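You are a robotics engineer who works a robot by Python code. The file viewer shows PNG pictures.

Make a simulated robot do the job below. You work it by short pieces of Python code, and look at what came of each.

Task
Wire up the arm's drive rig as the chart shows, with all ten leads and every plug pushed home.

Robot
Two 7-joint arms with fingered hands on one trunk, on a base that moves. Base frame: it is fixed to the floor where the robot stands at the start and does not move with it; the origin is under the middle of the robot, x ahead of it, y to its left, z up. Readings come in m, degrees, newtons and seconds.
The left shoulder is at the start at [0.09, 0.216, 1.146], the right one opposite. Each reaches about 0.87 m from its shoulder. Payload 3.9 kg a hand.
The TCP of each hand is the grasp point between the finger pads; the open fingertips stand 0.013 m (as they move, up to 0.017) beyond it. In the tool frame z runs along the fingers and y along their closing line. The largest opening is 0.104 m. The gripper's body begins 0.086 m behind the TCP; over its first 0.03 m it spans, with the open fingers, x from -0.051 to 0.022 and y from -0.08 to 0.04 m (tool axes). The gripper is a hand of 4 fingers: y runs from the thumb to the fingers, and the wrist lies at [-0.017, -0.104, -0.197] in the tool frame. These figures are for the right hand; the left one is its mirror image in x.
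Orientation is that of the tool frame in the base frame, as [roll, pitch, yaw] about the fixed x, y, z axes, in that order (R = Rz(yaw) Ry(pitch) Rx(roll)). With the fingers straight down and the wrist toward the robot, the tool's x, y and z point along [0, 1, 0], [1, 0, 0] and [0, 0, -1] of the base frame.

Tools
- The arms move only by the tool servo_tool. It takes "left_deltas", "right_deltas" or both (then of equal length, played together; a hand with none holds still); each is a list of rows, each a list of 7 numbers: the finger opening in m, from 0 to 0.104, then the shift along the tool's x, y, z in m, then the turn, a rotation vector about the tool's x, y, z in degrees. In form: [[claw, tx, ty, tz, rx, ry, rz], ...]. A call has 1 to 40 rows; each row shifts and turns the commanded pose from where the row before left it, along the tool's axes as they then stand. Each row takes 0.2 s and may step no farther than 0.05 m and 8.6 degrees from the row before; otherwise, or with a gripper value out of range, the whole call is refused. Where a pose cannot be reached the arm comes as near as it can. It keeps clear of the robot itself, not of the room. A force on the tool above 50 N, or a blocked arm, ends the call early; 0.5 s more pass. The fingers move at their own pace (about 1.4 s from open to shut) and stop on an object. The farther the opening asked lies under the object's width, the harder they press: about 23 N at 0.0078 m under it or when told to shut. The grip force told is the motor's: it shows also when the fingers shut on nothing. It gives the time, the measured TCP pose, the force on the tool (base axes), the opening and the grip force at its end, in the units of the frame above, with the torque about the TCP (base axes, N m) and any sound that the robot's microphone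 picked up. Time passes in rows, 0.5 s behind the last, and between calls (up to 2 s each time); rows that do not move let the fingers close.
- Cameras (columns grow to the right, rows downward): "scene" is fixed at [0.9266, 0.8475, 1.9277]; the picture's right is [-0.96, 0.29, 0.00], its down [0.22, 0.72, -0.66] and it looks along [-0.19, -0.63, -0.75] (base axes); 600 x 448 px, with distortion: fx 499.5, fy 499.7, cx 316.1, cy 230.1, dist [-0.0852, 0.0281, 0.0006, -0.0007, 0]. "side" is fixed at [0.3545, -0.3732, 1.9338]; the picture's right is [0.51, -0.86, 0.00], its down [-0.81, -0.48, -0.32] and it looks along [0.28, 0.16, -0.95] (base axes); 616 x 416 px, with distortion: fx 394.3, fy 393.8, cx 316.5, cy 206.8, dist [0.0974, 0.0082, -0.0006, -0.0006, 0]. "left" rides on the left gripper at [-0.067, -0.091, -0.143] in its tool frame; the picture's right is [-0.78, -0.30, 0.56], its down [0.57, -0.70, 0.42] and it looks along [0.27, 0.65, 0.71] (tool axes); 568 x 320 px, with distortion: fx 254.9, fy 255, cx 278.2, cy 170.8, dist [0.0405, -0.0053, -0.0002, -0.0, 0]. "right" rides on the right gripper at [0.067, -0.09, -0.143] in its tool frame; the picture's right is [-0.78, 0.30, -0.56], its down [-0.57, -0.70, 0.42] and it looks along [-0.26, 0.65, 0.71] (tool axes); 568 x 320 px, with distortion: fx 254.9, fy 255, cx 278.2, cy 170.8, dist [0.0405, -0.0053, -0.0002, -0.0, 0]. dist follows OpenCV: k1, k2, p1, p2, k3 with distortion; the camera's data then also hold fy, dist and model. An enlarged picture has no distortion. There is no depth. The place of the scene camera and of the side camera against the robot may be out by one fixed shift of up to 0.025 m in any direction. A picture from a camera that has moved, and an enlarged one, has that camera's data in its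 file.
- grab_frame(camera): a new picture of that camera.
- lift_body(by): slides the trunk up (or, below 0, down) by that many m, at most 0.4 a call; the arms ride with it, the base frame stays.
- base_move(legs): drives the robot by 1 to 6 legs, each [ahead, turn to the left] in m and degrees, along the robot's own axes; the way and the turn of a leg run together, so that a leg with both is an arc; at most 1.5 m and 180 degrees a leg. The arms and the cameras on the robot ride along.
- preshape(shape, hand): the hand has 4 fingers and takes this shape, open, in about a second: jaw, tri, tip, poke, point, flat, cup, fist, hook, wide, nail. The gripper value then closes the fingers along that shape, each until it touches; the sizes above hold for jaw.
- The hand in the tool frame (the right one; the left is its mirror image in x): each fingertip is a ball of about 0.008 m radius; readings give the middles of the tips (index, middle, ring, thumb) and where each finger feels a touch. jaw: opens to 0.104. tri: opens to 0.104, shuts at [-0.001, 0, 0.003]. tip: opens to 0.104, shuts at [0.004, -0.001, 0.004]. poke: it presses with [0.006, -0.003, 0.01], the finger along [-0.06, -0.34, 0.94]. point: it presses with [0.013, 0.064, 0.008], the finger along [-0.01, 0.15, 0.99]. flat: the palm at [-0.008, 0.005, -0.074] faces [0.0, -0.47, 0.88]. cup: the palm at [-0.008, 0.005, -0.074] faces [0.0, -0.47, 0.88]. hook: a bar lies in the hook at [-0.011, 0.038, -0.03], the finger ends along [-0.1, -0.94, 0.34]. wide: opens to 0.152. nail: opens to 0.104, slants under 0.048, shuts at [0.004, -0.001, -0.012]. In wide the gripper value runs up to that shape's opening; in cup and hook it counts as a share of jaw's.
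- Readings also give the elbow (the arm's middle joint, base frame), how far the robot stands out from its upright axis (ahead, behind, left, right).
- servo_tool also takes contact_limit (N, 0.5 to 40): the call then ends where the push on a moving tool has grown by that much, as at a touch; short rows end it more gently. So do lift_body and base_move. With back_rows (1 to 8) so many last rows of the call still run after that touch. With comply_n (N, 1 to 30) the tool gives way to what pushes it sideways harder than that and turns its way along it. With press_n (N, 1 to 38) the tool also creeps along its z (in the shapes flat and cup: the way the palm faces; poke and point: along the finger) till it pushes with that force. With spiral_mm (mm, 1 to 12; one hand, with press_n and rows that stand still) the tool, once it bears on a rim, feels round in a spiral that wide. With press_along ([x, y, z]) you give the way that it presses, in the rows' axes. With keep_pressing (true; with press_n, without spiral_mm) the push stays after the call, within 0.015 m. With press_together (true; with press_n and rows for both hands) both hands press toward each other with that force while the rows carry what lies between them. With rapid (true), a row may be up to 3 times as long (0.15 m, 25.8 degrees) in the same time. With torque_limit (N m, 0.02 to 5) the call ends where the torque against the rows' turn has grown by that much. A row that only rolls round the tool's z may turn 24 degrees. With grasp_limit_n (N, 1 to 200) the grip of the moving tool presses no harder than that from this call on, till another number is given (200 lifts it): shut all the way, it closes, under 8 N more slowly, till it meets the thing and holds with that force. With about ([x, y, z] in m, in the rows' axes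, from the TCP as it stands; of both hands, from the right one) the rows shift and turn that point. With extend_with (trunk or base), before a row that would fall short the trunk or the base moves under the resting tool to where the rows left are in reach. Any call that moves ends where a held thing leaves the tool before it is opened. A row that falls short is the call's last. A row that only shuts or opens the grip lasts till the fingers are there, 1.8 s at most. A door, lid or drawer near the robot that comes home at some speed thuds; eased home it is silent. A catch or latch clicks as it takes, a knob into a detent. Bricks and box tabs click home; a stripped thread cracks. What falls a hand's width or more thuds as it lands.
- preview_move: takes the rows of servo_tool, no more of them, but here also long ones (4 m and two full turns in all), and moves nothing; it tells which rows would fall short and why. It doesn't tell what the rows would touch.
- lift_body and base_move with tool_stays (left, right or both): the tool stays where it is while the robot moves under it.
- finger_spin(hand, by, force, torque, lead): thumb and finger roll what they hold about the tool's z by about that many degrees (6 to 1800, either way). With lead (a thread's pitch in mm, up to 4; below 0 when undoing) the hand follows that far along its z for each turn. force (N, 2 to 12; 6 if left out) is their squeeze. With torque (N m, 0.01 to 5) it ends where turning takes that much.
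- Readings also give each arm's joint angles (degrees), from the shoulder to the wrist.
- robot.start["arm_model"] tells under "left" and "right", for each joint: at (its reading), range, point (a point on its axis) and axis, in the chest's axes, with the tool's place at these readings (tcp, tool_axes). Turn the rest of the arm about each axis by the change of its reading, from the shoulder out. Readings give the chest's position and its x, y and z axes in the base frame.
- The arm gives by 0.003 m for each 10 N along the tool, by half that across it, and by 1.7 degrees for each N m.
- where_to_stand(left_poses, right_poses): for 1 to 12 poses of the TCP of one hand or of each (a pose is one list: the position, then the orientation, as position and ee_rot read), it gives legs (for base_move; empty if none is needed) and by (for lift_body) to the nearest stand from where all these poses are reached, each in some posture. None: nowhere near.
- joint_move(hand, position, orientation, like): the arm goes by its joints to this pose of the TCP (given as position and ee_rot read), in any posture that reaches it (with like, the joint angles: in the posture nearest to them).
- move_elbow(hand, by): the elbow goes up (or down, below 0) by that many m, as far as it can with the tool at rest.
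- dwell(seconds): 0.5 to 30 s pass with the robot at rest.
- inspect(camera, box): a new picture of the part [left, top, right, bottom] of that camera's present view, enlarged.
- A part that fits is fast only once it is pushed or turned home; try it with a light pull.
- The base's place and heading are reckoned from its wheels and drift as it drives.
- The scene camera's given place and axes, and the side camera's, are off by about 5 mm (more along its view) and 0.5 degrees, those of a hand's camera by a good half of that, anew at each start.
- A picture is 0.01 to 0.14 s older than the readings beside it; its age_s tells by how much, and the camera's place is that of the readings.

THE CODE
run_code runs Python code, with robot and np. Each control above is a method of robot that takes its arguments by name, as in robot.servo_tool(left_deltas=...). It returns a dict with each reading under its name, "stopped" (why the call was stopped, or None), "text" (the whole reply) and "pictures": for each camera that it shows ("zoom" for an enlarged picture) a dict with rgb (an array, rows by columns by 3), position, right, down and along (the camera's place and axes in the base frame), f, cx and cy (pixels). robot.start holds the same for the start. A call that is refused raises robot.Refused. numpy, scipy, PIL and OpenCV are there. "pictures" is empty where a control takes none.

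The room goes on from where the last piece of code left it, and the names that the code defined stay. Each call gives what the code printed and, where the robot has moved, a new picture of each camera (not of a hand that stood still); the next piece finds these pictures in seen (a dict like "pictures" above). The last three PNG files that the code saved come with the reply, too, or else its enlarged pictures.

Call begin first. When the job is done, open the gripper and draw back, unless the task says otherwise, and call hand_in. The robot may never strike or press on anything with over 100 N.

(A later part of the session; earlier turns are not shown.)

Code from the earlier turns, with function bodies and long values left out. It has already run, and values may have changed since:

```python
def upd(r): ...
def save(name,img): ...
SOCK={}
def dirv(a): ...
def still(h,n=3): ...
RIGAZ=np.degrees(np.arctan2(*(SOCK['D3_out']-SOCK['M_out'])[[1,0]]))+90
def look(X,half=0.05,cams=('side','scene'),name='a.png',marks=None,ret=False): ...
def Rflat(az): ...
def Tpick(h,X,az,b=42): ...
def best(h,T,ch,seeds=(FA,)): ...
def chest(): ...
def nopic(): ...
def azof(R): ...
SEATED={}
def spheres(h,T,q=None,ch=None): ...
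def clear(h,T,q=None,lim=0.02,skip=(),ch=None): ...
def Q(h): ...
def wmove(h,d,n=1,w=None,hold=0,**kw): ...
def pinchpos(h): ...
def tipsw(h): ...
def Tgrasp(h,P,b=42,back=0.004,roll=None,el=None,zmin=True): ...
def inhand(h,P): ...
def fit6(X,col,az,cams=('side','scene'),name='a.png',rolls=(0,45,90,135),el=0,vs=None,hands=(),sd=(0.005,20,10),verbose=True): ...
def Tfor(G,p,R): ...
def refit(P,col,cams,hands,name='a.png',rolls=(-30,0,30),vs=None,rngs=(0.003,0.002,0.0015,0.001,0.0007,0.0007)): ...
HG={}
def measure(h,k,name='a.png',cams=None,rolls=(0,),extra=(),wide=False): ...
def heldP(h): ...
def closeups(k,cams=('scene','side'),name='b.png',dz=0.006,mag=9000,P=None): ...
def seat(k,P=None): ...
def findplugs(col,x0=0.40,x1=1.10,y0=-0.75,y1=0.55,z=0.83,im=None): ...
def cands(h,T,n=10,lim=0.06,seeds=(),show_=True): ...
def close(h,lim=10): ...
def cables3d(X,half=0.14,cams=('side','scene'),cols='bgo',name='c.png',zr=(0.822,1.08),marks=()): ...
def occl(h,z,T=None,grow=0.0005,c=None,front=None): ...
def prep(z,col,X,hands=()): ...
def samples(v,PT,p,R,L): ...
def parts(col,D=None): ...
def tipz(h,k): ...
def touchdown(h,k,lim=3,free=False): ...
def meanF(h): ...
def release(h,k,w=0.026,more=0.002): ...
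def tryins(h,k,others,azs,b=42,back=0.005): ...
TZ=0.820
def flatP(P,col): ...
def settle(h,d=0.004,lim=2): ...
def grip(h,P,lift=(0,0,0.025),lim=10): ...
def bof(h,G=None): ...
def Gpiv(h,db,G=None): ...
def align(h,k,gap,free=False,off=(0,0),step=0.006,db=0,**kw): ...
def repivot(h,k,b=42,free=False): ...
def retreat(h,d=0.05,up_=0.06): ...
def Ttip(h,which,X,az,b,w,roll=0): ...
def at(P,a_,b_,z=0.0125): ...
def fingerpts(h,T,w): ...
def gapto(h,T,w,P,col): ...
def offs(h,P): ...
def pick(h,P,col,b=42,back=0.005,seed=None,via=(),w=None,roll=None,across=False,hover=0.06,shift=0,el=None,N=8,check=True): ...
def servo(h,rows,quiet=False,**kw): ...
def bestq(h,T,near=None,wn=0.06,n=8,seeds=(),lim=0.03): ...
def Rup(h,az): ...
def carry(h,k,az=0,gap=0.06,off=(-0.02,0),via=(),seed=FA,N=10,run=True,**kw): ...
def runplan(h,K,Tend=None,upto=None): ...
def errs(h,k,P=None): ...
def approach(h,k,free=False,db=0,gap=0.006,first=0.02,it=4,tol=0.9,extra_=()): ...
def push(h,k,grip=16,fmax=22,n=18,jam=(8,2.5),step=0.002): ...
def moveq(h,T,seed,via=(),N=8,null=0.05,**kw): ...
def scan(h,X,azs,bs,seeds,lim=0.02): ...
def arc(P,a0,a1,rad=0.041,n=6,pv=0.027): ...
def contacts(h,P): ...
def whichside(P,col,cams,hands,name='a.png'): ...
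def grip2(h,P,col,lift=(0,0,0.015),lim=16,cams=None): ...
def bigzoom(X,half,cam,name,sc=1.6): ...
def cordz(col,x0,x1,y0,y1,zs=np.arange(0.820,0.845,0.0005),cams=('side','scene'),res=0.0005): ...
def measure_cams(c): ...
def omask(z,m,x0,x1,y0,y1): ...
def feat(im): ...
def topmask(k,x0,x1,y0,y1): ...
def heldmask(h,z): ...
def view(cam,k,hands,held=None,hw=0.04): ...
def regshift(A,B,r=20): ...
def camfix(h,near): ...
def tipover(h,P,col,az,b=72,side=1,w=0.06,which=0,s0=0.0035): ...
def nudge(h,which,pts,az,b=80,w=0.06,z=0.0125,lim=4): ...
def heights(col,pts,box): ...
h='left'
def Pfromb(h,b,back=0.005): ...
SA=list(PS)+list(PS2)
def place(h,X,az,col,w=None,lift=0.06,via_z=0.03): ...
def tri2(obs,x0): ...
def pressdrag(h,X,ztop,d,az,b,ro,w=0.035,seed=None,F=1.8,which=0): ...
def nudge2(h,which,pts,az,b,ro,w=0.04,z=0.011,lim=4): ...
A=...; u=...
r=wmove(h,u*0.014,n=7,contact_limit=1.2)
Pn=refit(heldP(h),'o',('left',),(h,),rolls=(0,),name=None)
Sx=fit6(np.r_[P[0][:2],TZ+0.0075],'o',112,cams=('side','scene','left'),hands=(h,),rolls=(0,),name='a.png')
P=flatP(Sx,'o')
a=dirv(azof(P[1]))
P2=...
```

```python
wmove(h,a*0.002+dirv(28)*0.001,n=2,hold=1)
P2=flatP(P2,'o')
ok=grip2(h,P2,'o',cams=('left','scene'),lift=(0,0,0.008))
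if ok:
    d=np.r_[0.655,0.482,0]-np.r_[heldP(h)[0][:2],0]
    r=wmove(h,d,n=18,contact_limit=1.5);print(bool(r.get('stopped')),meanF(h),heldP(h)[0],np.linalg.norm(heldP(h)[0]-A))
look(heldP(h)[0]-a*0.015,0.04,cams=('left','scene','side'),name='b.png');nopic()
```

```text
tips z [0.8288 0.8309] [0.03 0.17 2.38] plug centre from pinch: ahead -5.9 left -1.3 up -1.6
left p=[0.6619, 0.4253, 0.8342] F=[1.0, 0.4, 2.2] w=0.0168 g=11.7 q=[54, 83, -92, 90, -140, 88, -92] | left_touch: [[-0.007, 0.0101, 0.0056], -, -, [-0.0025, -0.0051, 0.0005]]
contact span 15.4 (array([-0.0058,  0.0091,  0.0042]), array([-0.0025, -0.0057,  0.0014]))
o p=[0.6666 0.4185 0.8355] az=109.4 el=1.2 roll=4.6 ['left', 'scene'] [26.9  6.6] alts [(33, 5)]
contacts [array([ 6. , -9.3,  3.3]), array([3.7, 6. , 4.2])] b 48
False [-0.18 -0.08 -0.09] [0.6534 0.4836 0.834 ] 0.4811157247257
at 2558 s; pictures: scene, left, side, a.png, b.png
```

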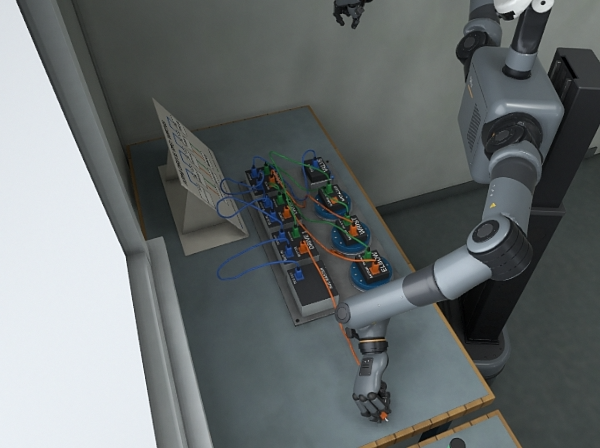

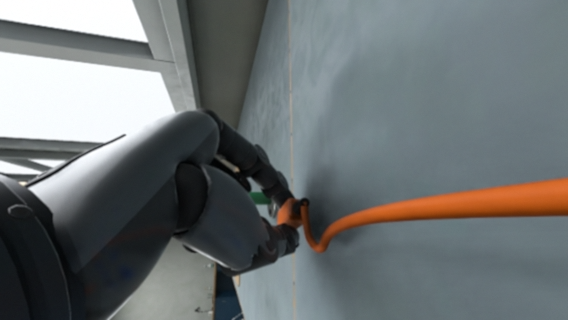

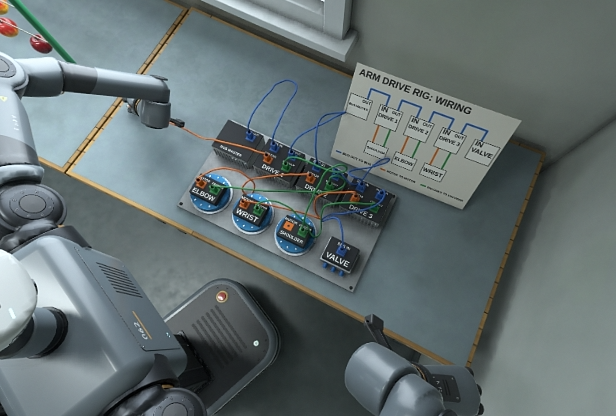

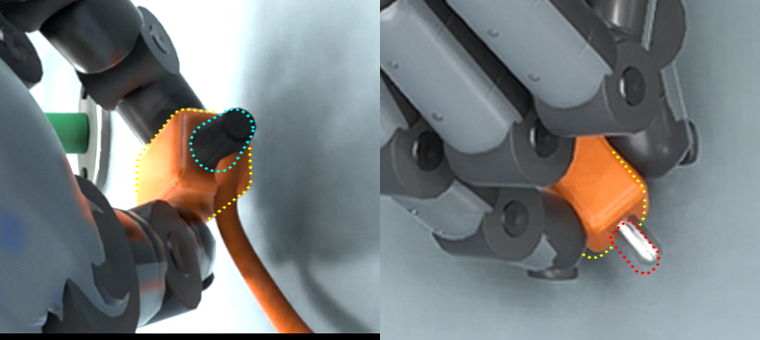

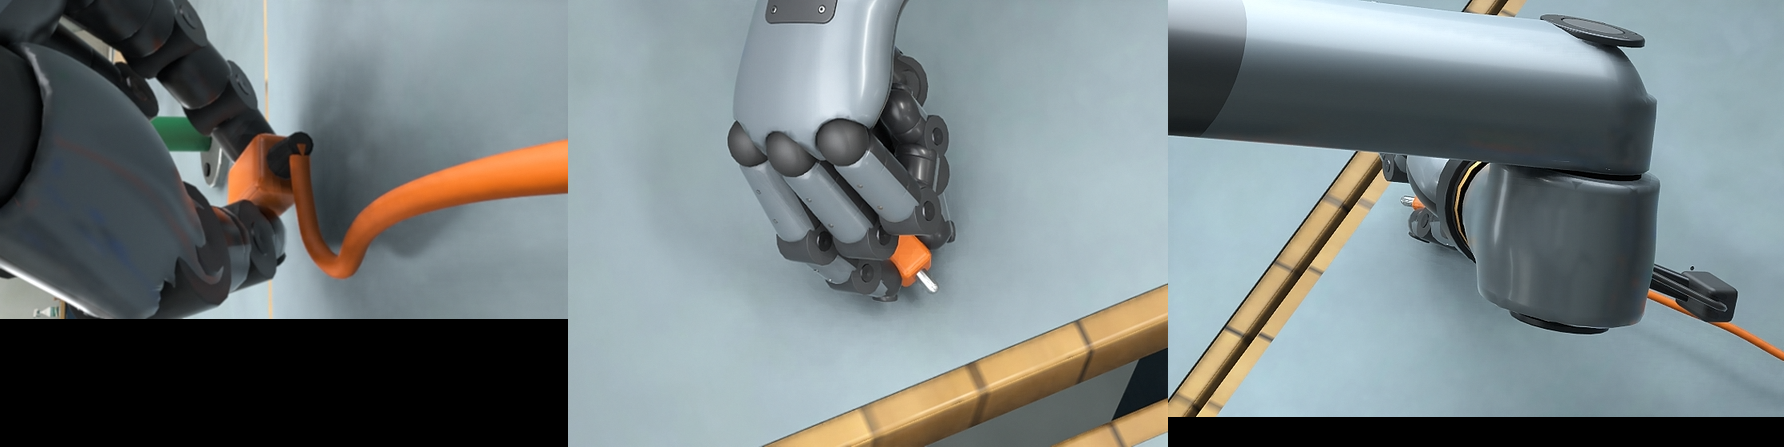

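```python
r=wmove(h,[0,0,-0.010],n=6,contact_limit=2);Ph=heldP(h);print(bool(r.get('stopped')),Ph[0])
servo(h,[[0.025,0,0,0,0,0,0]]*3,quiet=True,grasp_limit_n=10);wmove(h,[0,0,0.03]-a*0.015,n=5,hold=2)
P3=fit6(np.r_[Ph[0][:2],TZ+0.0075]-a*0.005,'o',110,cams=('left','scene'),hands=(h,),rolls=(0,),name='a.png',sd=(0.005,10,3))
look(P3[0]-a*0.012,0.04,cams=('left','scene','side'),name='b.png');nopic()
```

```text
True [0.6526 0.4826 0.826 ]
o p=[0.6591 0.4428 0.8263] az=90.4 el=0.1 roll=2.0 ['left', 'scene'] [44.2  1.1] coarse 1029 alts [(45, 2)]
at 2564 s; pictures: scene, left, side, a.png, b.png
```

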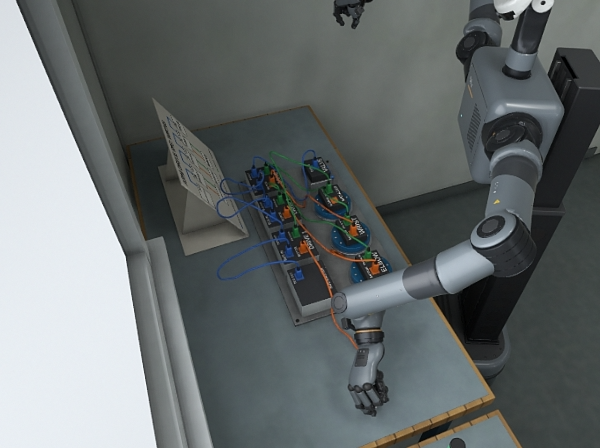

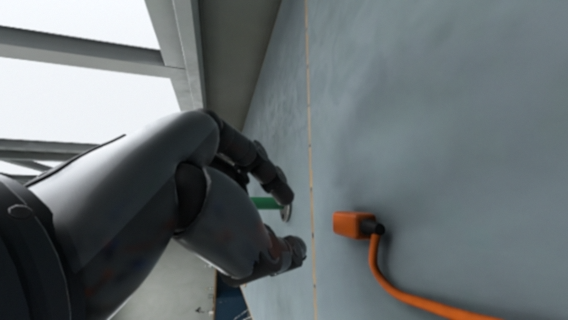

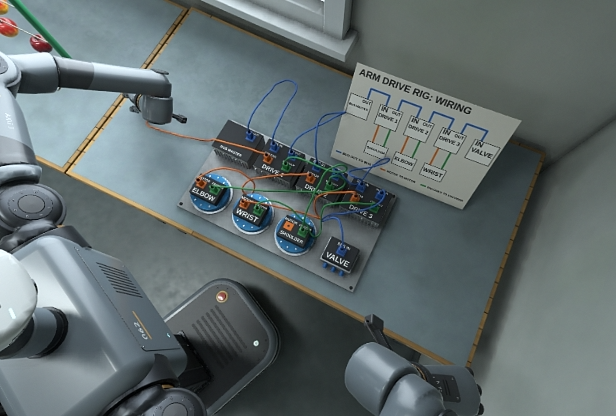

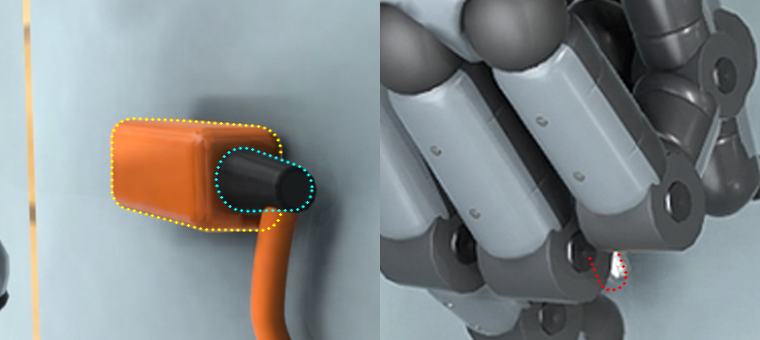

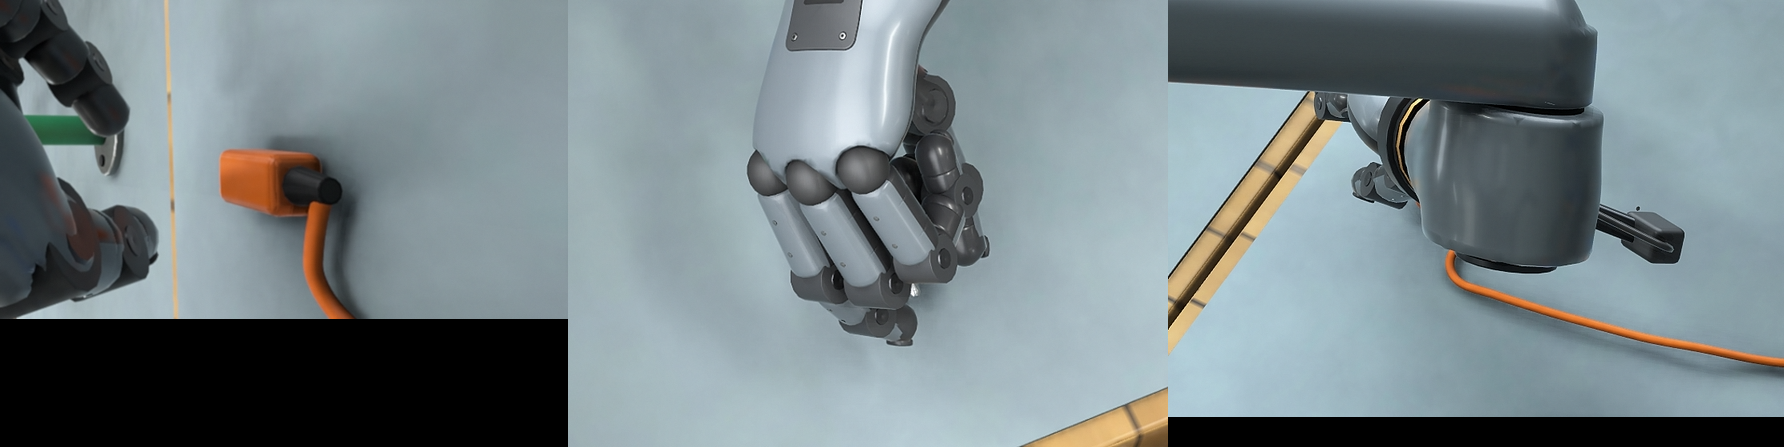

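```python
c,C=chest();P3=flatP(P3,'o')
for az in (92,96,100):
  for b in (45,50):
    T=Tgrasp(h,(P3[0],Rflat(az)),b=b,back=0.004,roll=2);print(az,b,[(round(m),None if q is None else q.round().astype(int).tolist()) for m,q in [best(h,T,(c+[0,0,dz],C),[Q(h),SA[0]]) for dz in(-0.1,0)]])
wmove(h,[0,0,0.04]+a*0.03,n=4,hold=1)
P4=fit6(P3[0],'o',90,cams=('left','side','scene'),hands=(h,),rolls=(0,),name='a.png',sd=(0.002,5,3));nopic()
```

```text
92 45 [(10, [30, 109, -64, 119, -154, 75, -106]), (1, [45, 93, -90, 107, -163, 75, -95])]
92 50 [(14, [28, 112, -61, 118, -150, 68, -105]), (3, [40, 97, -84, 108, -161, 69, -95])]
96 45 [(13, [34, 107, -66, 117, -151, 78, -106]), (5, [48, 92, -92, 105, -159, 77, -95])]
96 50 [(16, [31, 111, -63, 117, -148, 72, -105]), (6, [43, 95, -86, 106, -158, 72, -94])]
100 45 [(15, [38, 106, -69, 115, -149, 81, -106]), (9, [51, 90, -95, 102, -155, 79, -94])]
100 50 [(18, [34, 109, -65, 115, -146, 75, -105]), (10, [46, 94, -89, 104, -154, 74, -94])]
o p=[0.6589 0.4442 0.8258] az=90.0 el=0.9 roll=0.5 ['left', 'side', 'scene'] [46.1 15.4  0. ] coarse 1238 alts [(62, 1)]
at 2565 s; pictures: scene, left, side, a.png
```

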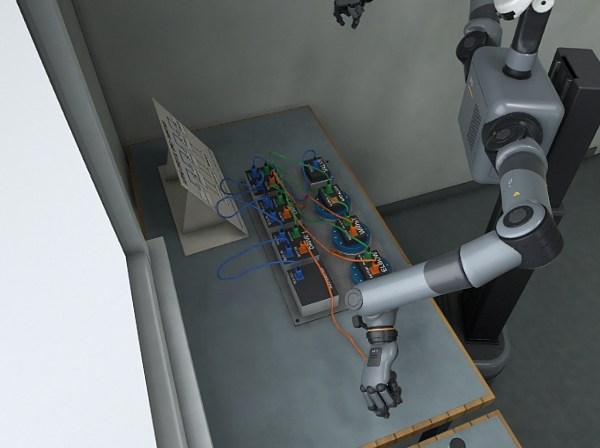

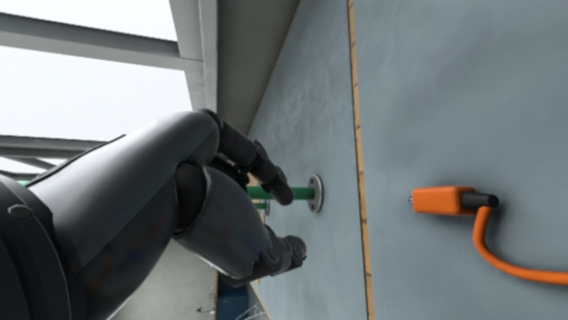

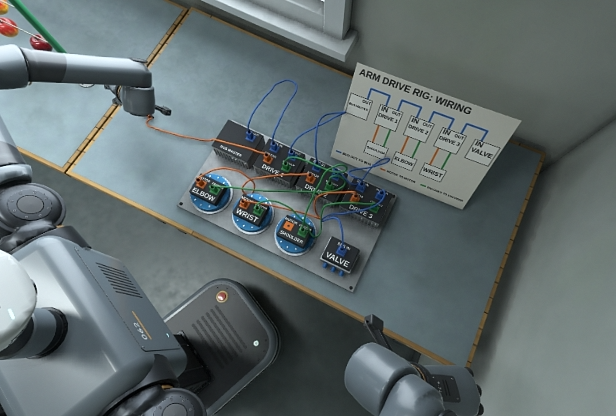

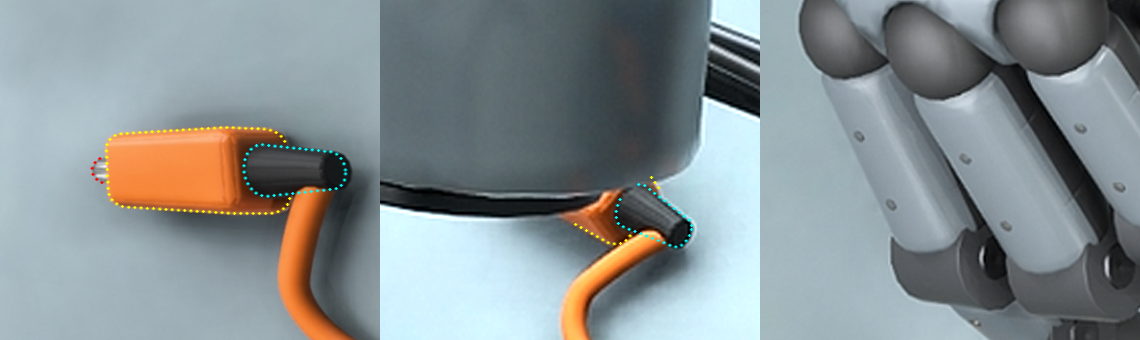

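```python
wmove(h,[0,0,0.07],n=4);upd(robot.lift_body(by=-0.08));still(h,1);print(chest()[0],Q(h))
P=(np.array([0.659,0.4435,TZ+0.0075]),Rflat(97))
pick(h,P,'o',b=46,back=0.003,hover=0.05,w=0.025)
look(P[0]-a*0.008,0.035,cams=('left','scene','side'),name='b.png');nopic()
```

```text
[0.1159 0.0006 1.1574] [  56.6  110.5  -85.7  105.5 -136.9   84.1 -107.8]
sim margin 12 err 0.0 q [  47  105  -82  115 -152   77 -103] {}
at [0.  0.4 0.1] tips z [0.8304 0.8297]
tips z [0.831  0.8309]
plug centre from pinch: ahead 4.1 left 2.4 up -4.0
at 2575 s; pictures: scene, right, left, side, b.png
```

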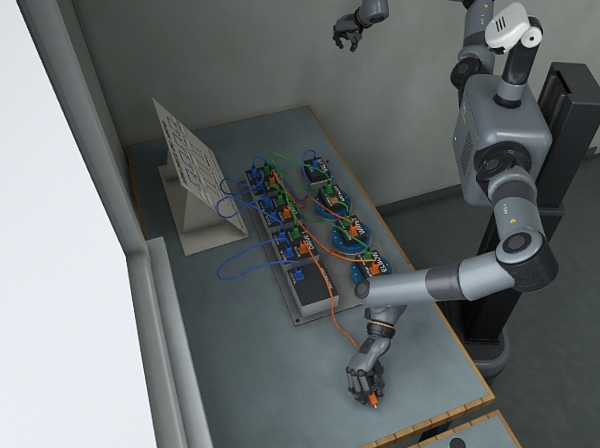

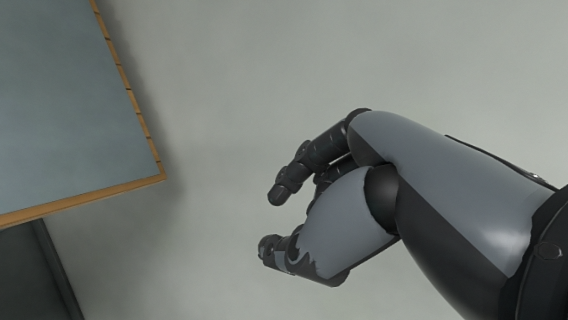

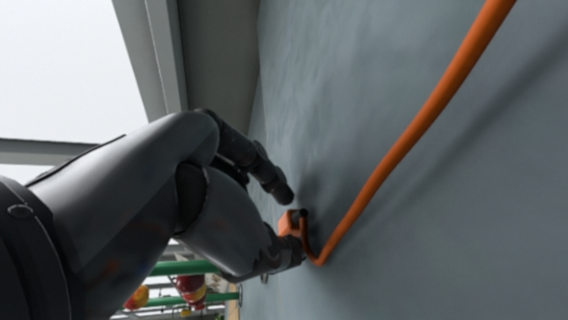

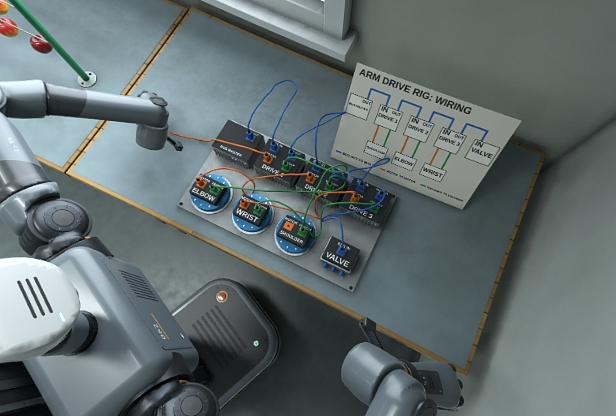

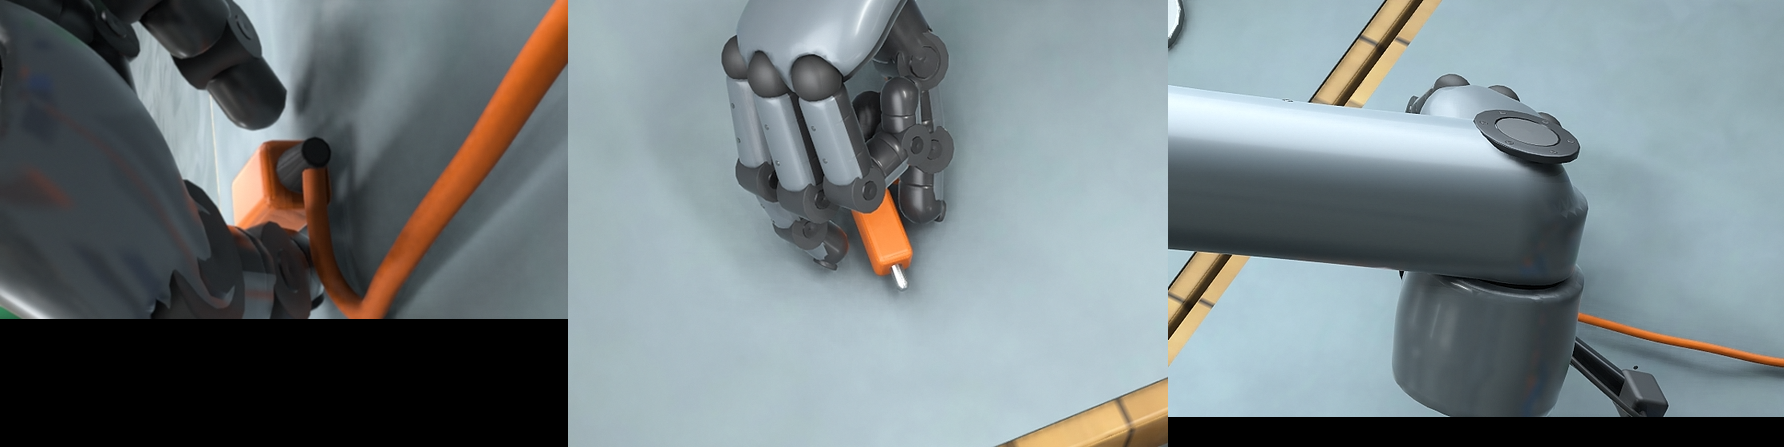

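```python
wmove(h,dirv(187)*0.0018,n=1,hold=1)
ok=grip2(h,(P[0],Rflat(93)),'o',cams=('left','scene'))
k='SH_mot'
if ok:
    wmove(h,[0,-0.05,0.12],n=9);upd(robot.lift_body(by=0.06));print(chest()[0],pinchpos(h))
    for az in (-30,-20,-10):print(az,clear(h,Tfor(HG[h],SOCK[k]+[0,0,0.016],Rup(h,RIGAZ+az)),None,0.015,skip=(k,)))
    carry(h,k,az=-22,seed=[106,9,-118,94,-105,85,44],gap=0.06,off=(-0.025,0.005),via=[(0.62,0.22,1.08),(0.54,0.0,1.08)],run=False,N=14)
nopic()
```

```text
tips z [0.8296 0.83  ] [0.26 0.81 2.29] plug centre from pinch: ahead 4.6 left 0.4 up -2.8
left p=[0.6593, 0.4403, 0.8361] F=[0.8, 0.0, 2.6] w=0.0098 g=11.7 q=[51, 105, -86, 115, -153, 77, -102] | left_touch: [[-0.0078, 0.0095, 0.0073], -, -, [-0.0007, -0.0073, 0.0014]]
contact span 14.8 (array([-0.0062,  0.0056,  0.005 ]), array([-0.0016, -0.0081,  0.0017]))
o p=[0.6588 0.4426 0.8432] az=94.2 el=2.9 roll=7.3 ['left', 'scene'] [ 9.9 17.2] alts [(27, 7)]
contacts [array([-1. , -8. , -0.4]), array([-3.5,  6.9,  0.3])] b 49
[ 0.1135 -0.0001  1.2168] [0.6569 0.3896 1.0236]
-30 [('SH', 'rPIP', 8), ('p:SH_enc', 'ttip', 9)]
-20 [('SH', 'rPIP', 5), ('p:SH_enc', 'ttip', 7), ('r:SH_enc', 'tIP', 14)]
-10 [('SH', 'rPIP', 7), ('p:SH_enc', 'tIP', 4), ('r:SH_enc', 'tIP', 9)]
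ins q [ 108.    8. -116.   89.  -95.   88.   50.] margin 27
plan cost 4.8 dev mm 4 zdev 7 margin 10 step 15.0 other 0.221 {}
at 2587 s; pictures: scene, right, left, side, a.png
```

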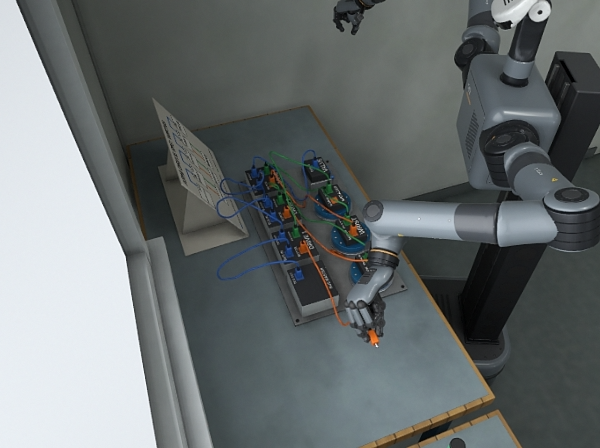

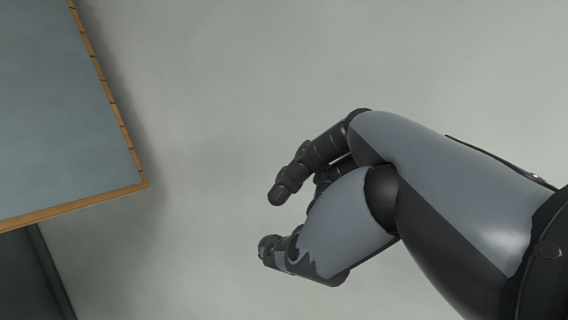

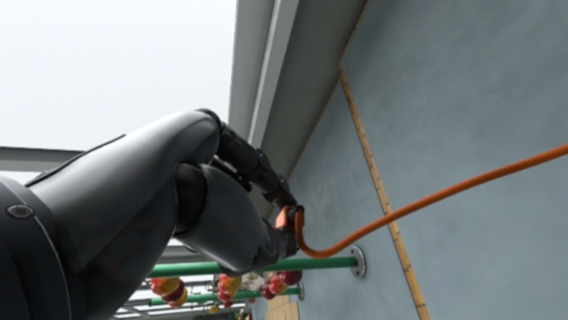

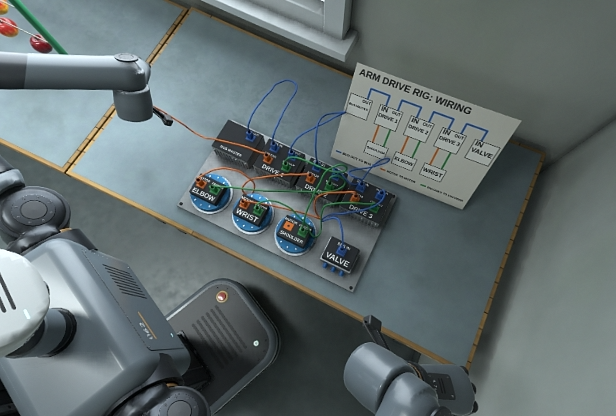

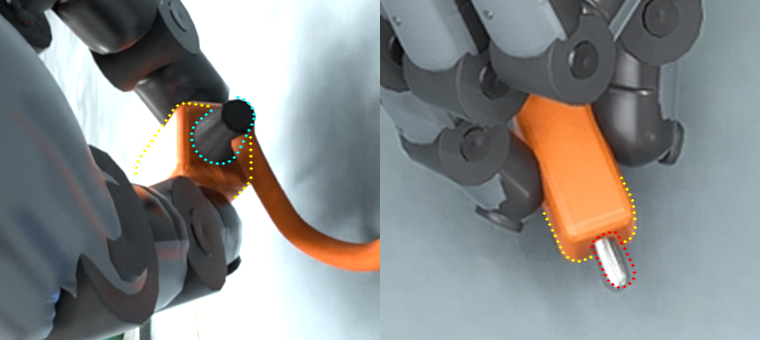

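```python
runplan(h,carry.K,carry.T)
measure(h,k,wide=True,rolls=(-12,0,12));print(contacts(h,heldP(h)))
look([0.58,-0.11,0.92],0.1,cams=('scene','left'),name='b.png');nopic()
```

```text
left q [ 115.   13. -111.   98.  -90.   93.   51.] wanted [ 117.   13. -112.   98.  -89.   92.   50.] 
SH_mot: tip dx -23.5 dy 8.1 dz 60.7 | lean x 2.1 y 4.1 twist -29.0 | b 48 ['left', 'scene'] [26.8 14.4] g 7.2
[array([-1.2, -6.1,  2.4]), array([-3.7,  8.3,  1.2])]
at 2604 s; pictures: scene, left, side, a.png, b.png
```

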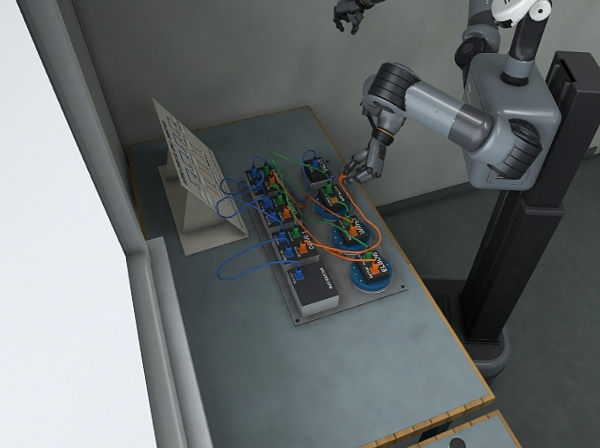

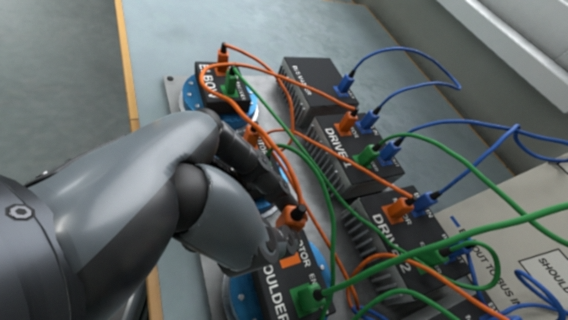

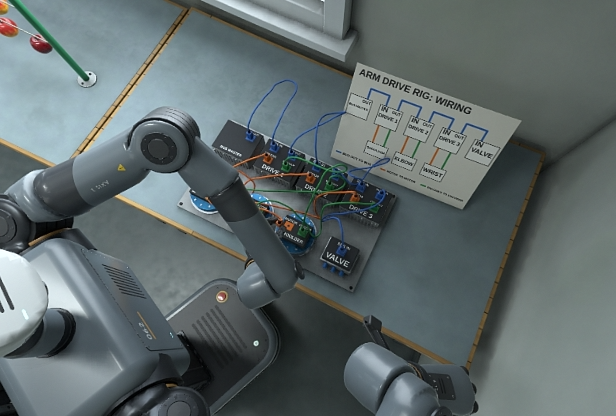

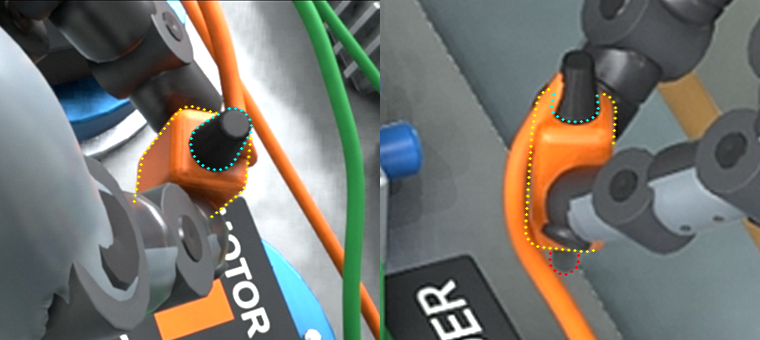

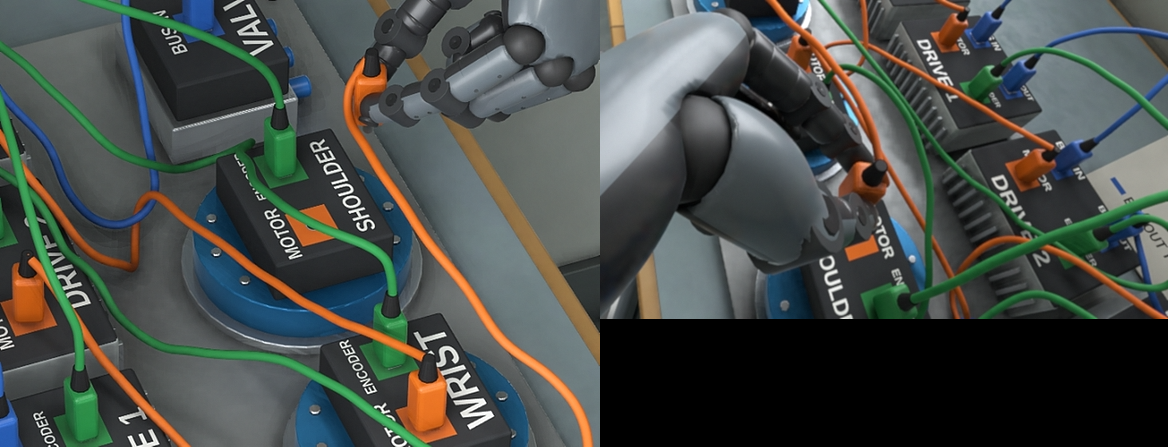

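```python
ok=approach(h,k,free=True,db=2,tol=0.7);print(ok)
closeups(k,('scene','left'));nopic()
```

```text
SH_mot: tip dx -0.1 dy -0.6 dz 20.4 | lean x -1.4 y 0.4 twist -30.3 | b 48 ['left', 'scene'] [24.8 16.3] g 7.2
SH_mot: tip dx 0.5 dy -0.2 dz 5.7 | lean x -0.7 y 1.2 twist -26.7 | b 47 ['left', 'scene'] [25.8 16.2] g 6.9
True
at 2608 s; pictures: scene, left, side, a.png, b.png
```

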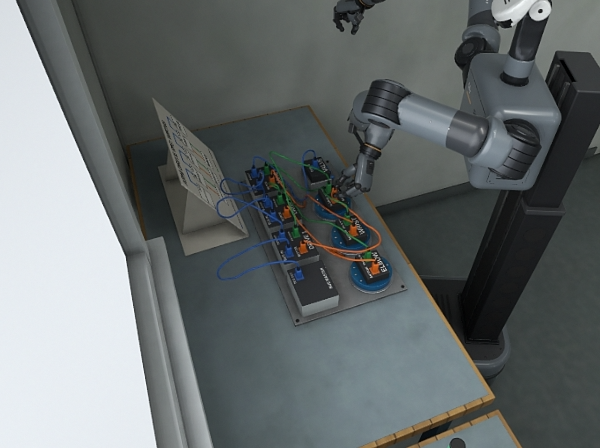

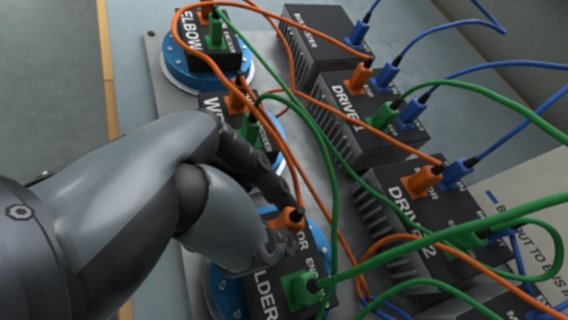

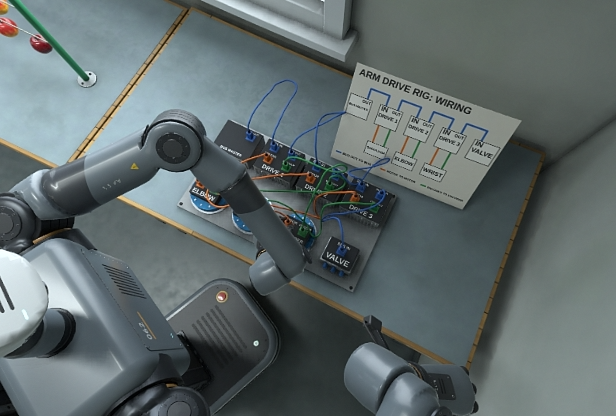

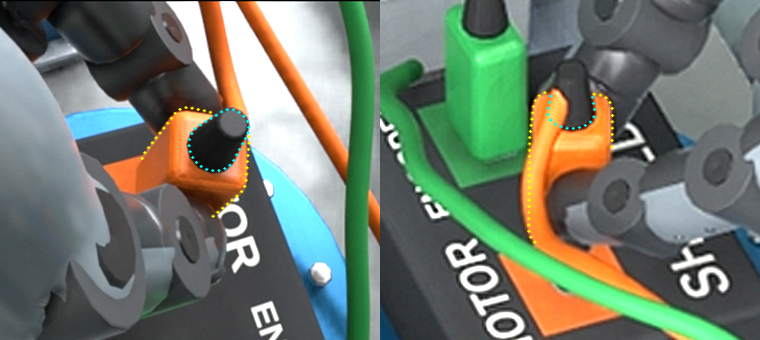

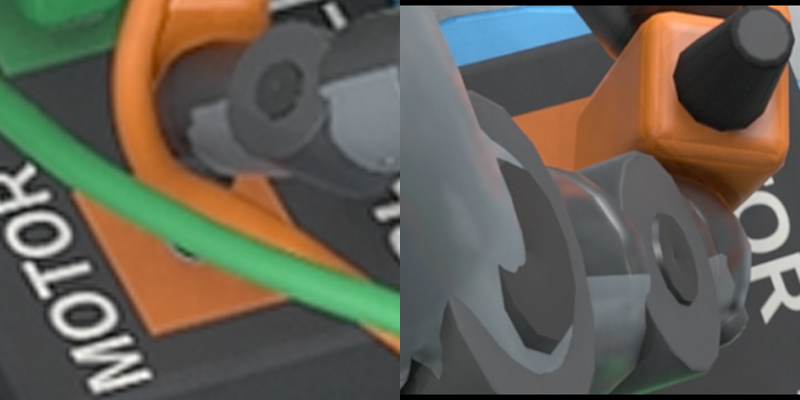

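```python
touchdown(h,k);measure(h,k)
closeups(k,('scene','left'));nopic()
```

```text
touch: tip z -0.9 [0.0, 1.9, 0.7] stopped 
SH_mot: tip dx 1.7 dy 1.3 dz -0.8 | lean x 0.8 y 3.5 twist -20.7 | b 46 ['left', 'scene'] [26.1 15.5] g 9.7
at 2610 s; pictures: scene, left, side, a.png, b.png
```

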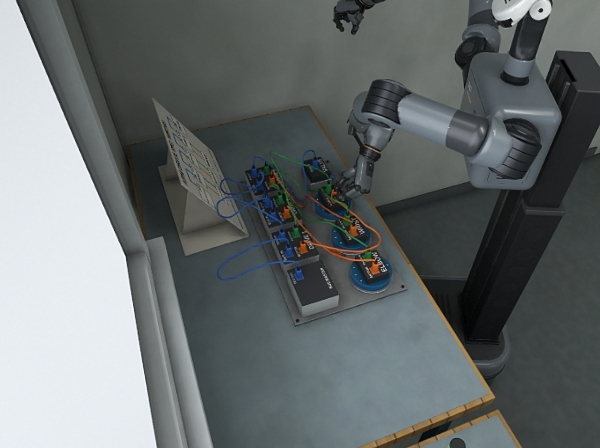

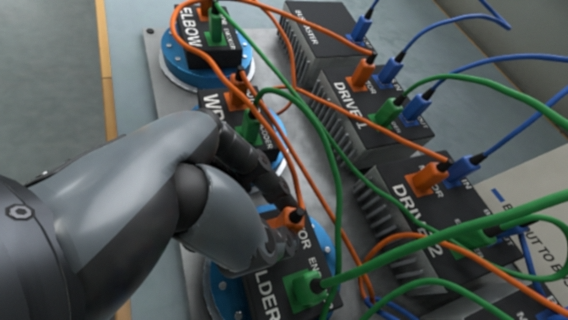

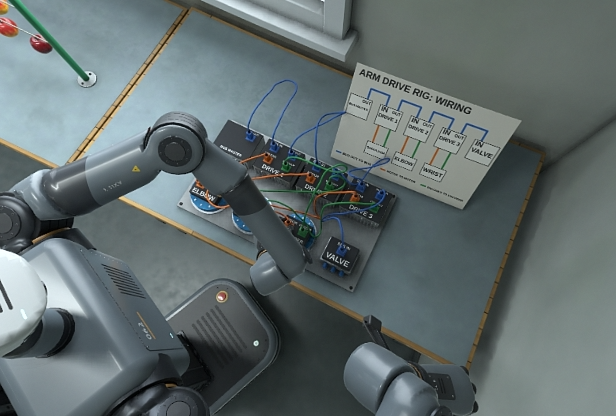

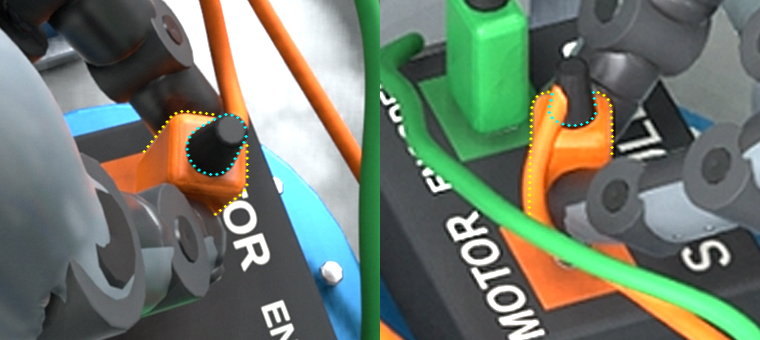

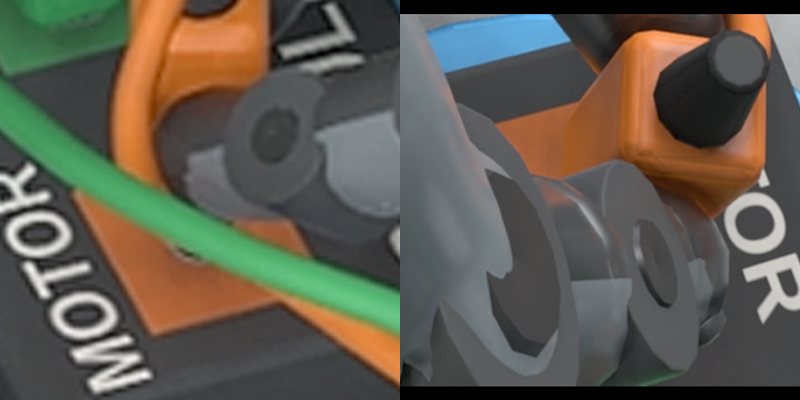

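```python
if push(h,k,jam=(5,2.2)):
    release(h,k,w=0.021,more=0.001);retreat(h,0.035,0.08)
else: measure(h,k)
closeups(k,('scene','left'));nopic()
```

```text
left p=[0.5559, -0.1413, 0.8973] F=[0.4, 2.4, 11.5] w=0.0068 g=16.0 q=[108, 11, -116, 91, -94, 84, 49] | left_touch: [[-0.0045, 0.0053, 0.0041], -, -, [0.0009, -0.0084, 0.0032]] | heard: snap
push 1.6mm/3.8N 2.7mm/6.8N 3.9mm/8.9N 4.3mm/9.8N 4.9mm/12.9N 9.1mm/10.7N heard: snap F [ 0.44  2.41 10.65] g 16.0 
home F [ 0.75  1.93 11.73] depth 9.3
at 2627 s; pictures: scene, left, side, b.png
```

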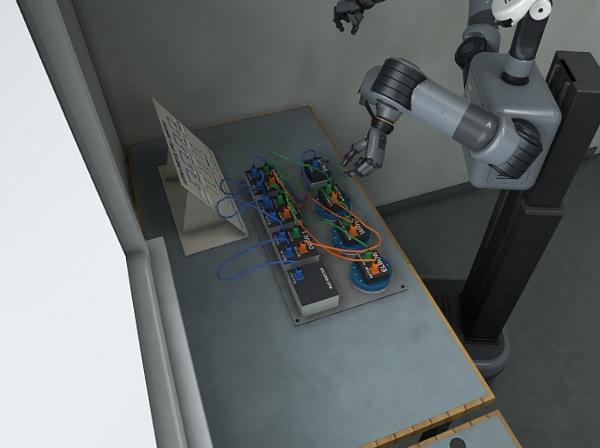

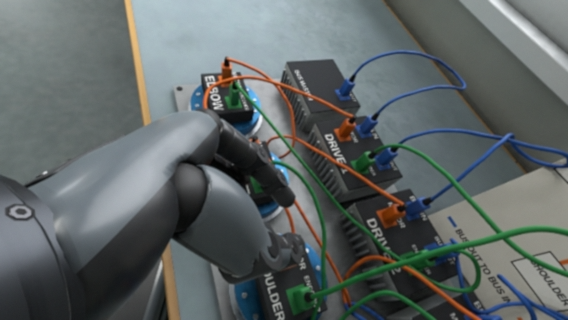

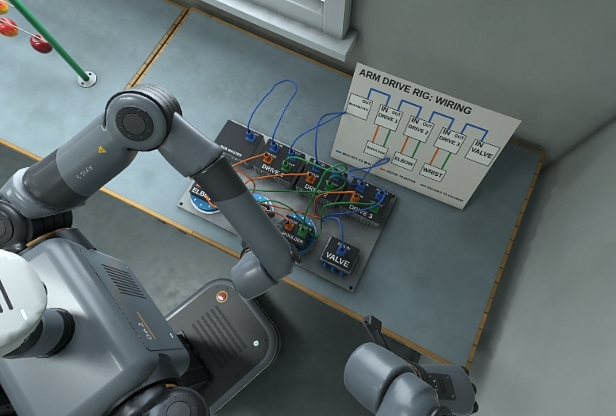

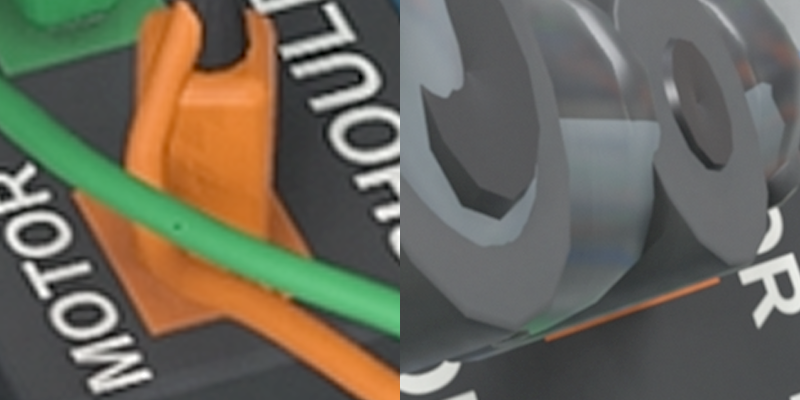

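```python
wmove(h,[-0.02,0,0.08],n=6,contact_limit=3)
T=Tpick(h,[0.50,0.42,1.08],150,60);m,q=best(h,T,chest(),SA[:3]+[[60,129,-88,115,-121,91,-96]]);print(m,q.round())
moveq(h,T,q,via=[(0.52,0.1,1.12)],N=12)
servo(h,[[0.07,0,0,0,0,0,0]]*3,quiet=True)
save('a.png',bigzoom([0.70,-0.12,0.9],0.30,'side',None,2.0))
save('b.png',bigzoom([0.92,-0.33,0.95],0.2,'side',None,1.8))
print(len(SEATED),sorted(SEATED));nopic()
```

```text
4.405209042231263 [ 34. 143. -51. 127. -96.  95. -86.]
plan cost 7.2 dev mm 4 zdev 17 margin 2 step 15.0 other 0.174 {}
left q [ 31. 144. -50. 127. -95.  94. -86.] wanted [ 29. 145. -48. 127. -94.  92. -86.] 
20 ['D1_enc', 'D1_in', 'D1_mot', 'D1_out', 'D2_enc', 'D2_in', 'D2_mot', 'D2_out', 'D3_enc', 'D3_in', 'D3_mot', 'D3_out', 'EL_enc', 'EL_mot', 'M_out', 'SH_enc', 'SH_mot', 'V_in', 'WR_enc', 'WR_mot']
at 2646 s; pictures: scene, left, side, a.png, b.png
```

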